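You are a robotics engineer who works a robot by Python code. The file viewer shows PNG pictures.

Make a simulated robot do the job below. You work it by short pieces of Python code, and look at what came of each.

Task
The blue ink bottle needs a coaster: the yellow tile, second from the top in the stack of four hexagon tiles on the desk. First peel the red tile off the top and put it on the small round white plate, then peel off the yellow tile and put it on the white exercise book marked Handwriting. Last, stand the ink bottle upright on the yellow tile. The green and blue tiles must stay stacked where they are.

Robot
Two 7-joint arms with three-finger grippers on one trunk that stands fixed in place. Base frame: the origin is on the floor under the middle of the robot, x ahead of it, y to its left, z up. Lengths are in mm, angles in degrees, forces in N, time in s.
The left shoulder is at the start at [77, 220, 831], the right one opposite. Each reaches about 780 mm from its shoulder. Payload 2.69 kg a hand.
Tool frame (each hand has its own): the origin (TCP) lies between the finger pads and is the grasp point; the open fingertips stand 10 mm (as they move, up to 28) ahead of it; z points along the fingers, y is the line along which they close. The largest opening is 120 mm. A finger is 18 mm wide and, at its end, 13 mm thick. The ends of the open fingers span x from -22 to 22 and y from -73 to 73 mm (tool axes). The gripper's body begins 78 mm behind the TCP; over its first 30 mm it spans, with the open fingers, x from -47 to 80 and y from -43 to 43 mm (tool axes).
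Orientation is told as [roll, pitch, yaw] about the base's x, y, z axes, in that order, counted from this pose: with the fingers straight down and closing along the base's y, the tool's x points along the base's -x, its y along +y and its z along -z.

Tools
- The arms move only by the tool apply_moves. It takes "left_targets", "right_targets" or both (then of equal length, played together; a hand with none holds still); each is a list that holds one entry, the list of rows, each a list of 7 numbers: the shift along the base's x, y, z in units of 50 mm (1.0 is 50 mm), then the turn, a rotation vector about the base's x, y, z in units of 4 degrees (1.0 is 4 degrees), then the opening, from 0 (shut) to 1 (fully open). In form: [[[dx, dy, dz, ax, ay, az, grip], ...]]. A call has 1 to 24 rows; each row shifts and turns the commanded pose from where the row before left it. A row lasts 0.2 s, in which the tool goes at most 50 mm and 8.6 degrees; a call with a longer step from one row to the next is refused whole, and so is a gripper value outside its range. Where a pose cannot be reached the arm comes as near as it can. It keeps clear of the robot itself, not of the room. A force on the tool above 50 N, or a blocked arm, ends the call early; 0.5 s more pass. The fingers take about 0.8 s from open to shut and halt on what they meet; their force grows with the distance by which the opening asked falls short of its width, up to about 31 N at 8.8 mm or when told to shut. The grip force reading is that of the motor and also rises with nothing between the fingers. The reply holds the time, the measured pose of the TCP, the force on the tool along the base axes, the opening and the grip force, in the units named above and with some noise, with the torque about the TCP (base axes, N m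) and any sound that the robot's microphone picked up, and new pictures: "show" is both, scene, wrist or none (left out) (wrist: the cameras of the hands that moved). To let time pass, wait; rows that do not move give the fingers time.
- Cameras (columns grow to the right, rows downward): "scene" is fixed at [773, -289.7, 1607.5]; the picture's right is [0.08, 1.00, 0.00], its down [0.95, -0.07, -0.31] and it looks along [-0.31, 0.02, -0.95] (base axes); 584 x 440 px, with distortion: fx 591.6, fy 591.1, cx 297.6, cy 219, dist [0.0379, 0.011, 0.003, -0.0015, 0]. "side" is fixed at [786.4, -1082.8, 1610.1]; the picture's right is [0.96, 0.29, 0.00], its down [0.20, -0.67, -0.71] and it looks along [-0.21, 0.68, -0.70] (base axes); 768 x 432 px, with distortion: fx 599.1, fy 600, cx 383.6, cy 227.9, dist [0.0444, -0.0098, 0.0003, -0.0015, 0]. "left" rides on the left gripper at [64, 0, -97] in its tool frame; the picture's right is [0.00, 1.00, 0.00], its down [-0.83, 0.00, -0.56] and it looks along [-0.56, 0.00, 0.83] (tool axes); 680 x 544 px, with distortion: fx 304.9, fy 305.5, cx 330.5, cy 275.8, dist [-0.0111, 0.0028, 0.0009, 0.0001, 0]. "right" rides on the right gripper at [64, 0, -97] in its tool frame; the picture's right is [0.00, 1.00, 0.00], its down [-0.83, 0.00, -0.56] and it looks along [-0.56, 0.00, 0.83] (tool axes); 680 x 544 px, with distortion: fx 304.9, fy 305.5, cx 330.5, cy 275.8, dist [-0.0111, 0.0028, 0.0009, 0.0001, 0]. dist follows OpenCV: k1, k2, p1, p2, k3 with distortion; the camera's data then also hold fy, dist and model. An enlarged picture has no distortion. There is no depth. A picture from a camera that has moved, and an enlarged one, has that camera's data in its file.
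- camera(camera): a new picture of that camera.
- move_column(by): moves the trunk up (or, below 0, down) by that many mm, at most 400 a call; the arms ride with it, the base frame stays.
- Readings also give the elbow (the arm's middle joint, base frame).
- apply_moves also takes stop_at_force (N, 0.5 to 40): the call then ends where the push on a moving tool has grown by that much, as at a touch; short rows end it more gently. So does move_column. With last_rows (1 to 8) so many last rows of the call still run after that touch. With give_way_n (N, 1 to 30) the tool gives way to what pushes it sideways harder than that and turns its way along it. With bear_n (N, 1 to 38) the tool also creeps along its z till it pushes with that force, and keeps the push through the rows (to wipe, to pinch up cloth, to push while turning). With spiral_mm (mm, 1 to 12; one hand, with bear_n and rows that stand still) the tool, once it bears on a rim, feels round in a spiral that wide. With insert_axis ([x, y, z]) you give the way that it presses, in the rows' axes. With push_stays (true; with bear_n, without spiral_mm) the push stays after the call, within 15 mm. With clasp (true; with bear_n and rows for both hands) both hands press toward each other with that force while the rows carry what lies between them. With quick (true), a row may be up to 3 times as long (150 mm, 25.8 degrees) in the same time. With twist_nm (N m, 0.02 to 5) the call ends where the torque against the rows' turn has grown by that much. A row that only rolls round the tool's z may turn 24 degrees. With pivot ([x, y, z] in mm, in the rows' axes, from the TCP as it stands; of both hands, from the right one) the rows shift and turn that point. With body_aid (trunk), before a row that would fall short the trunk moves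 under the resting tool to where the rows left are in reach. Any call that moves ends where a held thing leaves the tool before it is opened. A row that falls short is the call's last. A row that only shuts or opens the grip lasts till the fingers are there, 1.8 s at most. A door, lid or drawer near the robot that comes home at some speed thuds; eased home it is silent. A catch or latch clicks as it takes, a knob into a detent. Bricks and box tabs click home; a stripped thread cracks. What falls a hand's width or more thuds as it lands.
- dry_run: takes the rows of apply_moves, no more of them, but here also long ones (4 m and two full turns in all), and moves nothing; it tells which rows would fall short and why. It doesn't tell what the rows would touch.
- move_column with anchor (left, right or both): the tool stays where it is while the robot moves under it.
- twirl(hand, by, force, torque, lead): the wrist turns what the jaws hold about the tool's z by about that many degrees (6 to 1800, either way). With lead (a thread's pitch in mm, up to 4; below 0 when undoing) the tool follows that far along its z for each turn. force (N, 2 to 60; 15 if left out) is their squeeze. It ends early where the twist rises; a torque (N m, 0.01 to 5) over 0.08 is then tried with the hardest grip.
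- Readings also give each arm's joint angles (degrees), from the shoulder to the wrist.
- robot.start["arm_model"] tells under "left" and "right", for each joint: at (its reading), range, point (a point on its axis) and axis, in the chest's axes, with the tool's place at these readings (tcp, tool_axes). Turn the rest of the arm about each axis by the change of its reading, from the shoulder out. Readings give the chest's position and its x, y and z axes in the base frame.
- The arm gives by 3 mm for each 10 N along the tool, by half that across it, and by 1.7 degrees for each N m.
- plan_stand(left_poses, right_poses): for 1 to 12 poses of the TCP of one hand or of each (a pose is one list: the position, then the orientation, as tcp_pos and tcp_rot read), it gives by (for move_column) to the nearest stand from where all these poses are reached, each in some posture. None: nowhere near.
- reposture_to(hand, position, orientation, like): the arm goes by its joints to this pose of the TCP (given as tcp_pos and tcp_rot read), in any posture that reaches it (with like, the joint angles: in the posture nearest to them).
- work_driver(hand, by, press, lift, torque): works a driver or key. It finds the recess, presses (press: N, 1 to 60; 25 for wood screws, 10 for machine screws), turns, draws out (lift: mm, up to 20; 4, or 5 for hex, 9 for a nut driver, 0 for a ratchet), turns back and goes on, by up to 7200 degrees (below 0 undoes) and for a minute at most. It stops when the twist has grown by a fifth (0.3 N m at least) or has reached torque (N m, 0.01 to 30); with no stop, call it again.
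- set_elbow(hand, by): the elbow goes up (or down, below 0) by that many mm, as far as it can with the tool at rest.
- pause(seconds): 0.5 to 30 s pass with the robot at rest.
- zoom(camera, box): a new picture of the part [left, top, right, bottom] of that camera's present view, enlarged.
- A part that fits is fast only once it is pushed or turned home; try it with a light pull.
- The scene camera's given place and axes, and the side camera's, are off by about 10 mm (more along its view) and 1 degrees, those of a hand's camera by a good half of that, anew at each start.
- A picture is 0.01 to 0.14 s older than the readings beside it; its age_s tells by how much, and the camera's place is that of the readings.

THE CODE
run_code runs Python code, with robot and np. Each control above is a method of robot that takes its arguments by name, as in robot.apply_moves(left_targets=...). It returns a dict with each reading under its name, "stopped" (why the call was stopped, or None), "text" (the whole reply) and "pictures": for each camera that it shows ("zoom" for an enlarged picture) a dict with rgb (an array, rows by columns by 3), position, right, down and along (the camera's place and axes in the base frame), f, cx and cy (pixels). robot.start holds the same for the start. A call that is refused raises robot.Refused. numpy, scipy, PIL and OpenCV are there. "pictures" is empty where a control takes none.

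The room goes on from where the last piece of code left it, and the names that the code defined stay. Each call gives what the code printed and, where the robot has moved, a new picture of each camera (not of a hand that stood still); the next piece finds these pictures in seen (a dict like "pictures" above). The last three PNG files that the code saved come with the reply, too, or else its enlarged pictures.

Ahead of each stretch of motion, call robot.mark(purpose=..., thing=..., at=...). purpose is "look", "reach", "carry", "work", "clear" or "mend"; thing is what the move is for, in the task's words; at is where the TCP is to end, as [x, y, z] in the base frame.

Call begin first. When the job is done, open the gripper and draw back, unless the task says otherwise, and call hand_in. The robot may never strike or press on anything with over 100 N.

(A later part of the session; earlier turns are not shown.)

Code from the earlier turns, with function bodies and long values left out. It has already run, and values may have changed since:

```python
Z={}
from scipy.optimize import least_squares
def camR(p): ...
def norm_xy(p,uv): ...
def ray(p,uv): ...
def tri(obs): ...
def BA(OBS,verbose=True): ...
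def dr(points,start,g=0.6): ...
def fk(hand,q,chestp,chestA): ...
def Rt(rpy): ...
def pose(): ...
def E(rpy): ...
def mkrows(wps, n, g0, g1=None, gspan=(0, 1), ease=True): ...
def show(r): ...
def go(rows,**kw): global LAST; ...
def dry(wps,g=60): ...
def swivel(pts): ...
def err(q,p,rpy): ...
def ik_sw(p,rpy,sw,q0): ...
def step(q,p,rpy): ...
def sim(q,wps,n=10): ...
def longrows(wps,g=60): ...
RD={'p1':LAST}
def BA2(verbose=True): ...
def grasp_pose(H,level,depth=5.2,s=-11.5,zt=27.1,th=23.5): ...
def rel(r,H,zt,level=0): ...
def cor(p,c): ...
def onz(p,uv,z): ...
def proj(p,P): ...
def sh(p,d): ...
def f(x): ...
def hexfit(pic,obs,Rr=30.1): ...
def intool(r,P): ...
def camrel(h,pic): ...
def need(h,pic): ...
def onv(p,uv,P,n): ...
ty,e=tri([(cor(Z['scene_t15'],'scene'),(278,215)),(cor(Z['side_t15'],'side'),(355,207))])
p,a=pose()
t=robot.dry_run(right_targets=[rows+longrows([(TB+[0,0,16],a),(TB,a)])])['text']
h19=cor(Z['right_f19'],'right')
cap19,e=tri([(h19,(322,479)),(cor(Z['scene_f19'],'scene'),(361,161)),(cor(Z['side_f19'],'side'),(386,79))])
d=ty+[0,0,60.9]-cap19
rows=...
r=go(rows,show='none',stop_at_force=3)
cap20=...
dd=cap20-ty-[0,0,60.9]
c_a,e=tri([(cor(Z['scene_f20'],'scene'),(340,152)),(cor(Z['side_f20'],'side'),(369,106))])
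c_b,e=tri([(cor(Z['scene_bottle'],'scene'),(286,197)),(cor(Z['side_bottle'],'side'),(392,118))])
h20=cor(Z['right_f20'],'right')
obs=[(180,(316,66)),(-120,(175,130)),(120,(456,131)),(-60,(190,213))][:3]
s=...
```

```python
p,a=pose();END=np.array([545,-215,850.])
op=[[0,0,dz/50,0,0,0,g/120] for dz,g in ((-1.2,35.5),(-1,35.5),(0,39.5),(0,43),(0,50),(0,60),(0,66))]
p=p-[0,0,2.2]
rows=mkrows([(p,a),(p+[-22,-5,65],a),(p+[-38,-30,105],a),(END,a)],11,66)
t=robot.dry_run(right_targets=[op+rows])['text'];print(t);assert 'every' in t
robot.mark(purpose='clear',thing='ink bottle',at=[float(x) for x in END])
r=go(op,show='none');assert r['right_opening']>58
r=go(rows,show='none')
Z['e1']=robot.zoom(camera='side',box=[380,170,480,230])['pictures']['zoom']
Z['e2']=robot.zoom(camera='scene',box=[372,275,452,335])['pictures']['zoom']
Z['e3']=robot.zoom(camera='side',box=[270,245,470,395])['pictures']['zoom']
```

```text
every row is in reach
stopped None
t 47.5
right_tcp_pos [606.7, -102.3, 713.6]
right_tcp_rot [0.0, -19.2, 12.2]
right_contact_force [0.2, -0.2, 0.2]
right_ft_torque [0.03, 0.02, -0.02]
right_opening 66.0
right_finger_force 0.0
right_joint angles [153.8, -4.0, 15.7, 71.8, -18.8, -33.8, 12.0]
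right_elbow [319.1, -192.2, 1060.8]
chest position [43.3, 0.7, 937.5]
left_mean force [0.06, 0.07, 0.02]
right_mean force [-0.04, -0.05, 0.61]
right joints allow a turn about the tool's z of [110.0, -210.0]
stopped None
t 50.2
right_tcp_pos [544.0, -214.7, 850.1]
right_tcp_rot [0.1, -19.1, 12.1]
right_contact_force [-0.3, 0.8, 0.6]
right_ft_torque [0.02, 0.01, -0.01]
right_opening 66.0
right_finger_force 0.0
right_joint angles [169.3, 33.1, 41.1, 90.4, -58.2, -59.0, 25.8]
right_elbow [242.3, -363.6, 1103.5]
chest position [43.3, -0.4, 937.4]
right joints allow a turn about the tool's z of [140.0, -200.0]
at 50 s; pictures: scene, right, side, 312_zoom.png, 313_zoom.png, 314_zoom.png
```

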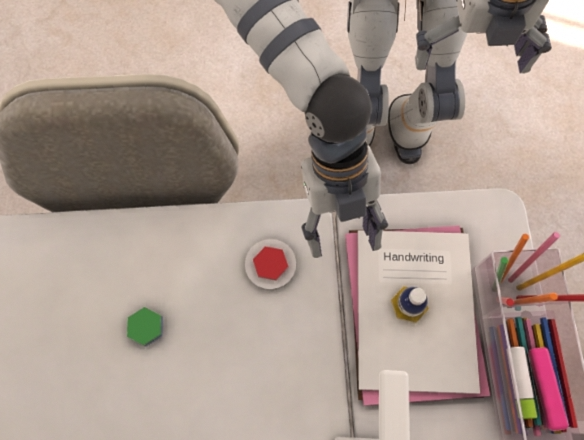

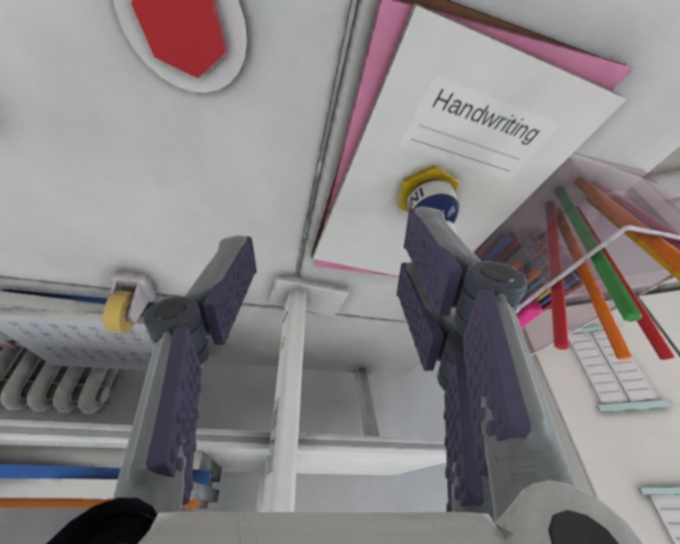

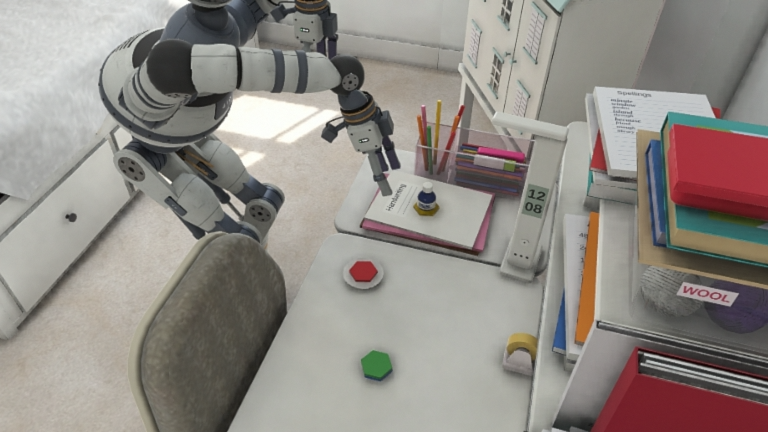

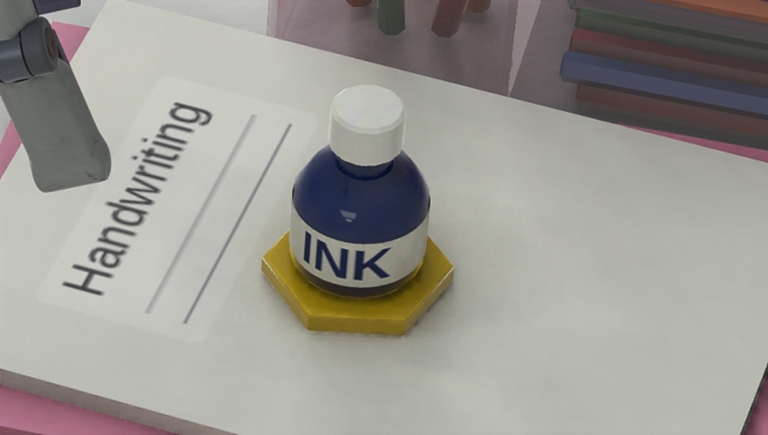

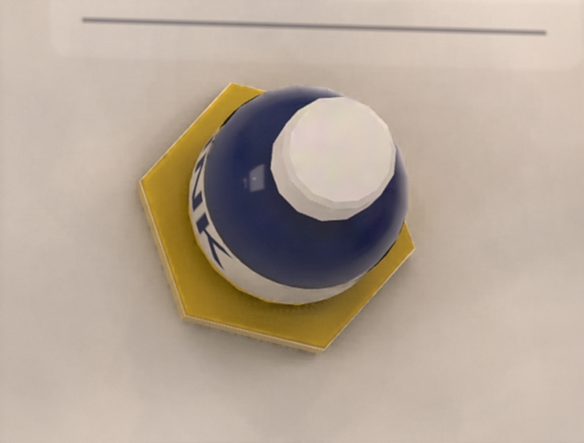

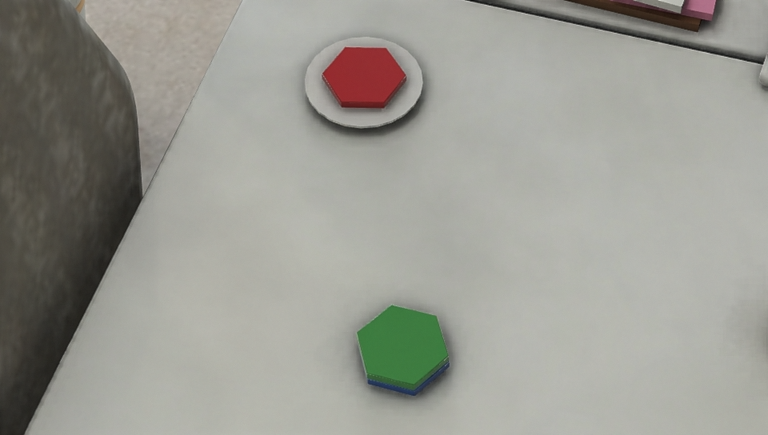

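Request:
hand_in()

```text
Handed in.
```

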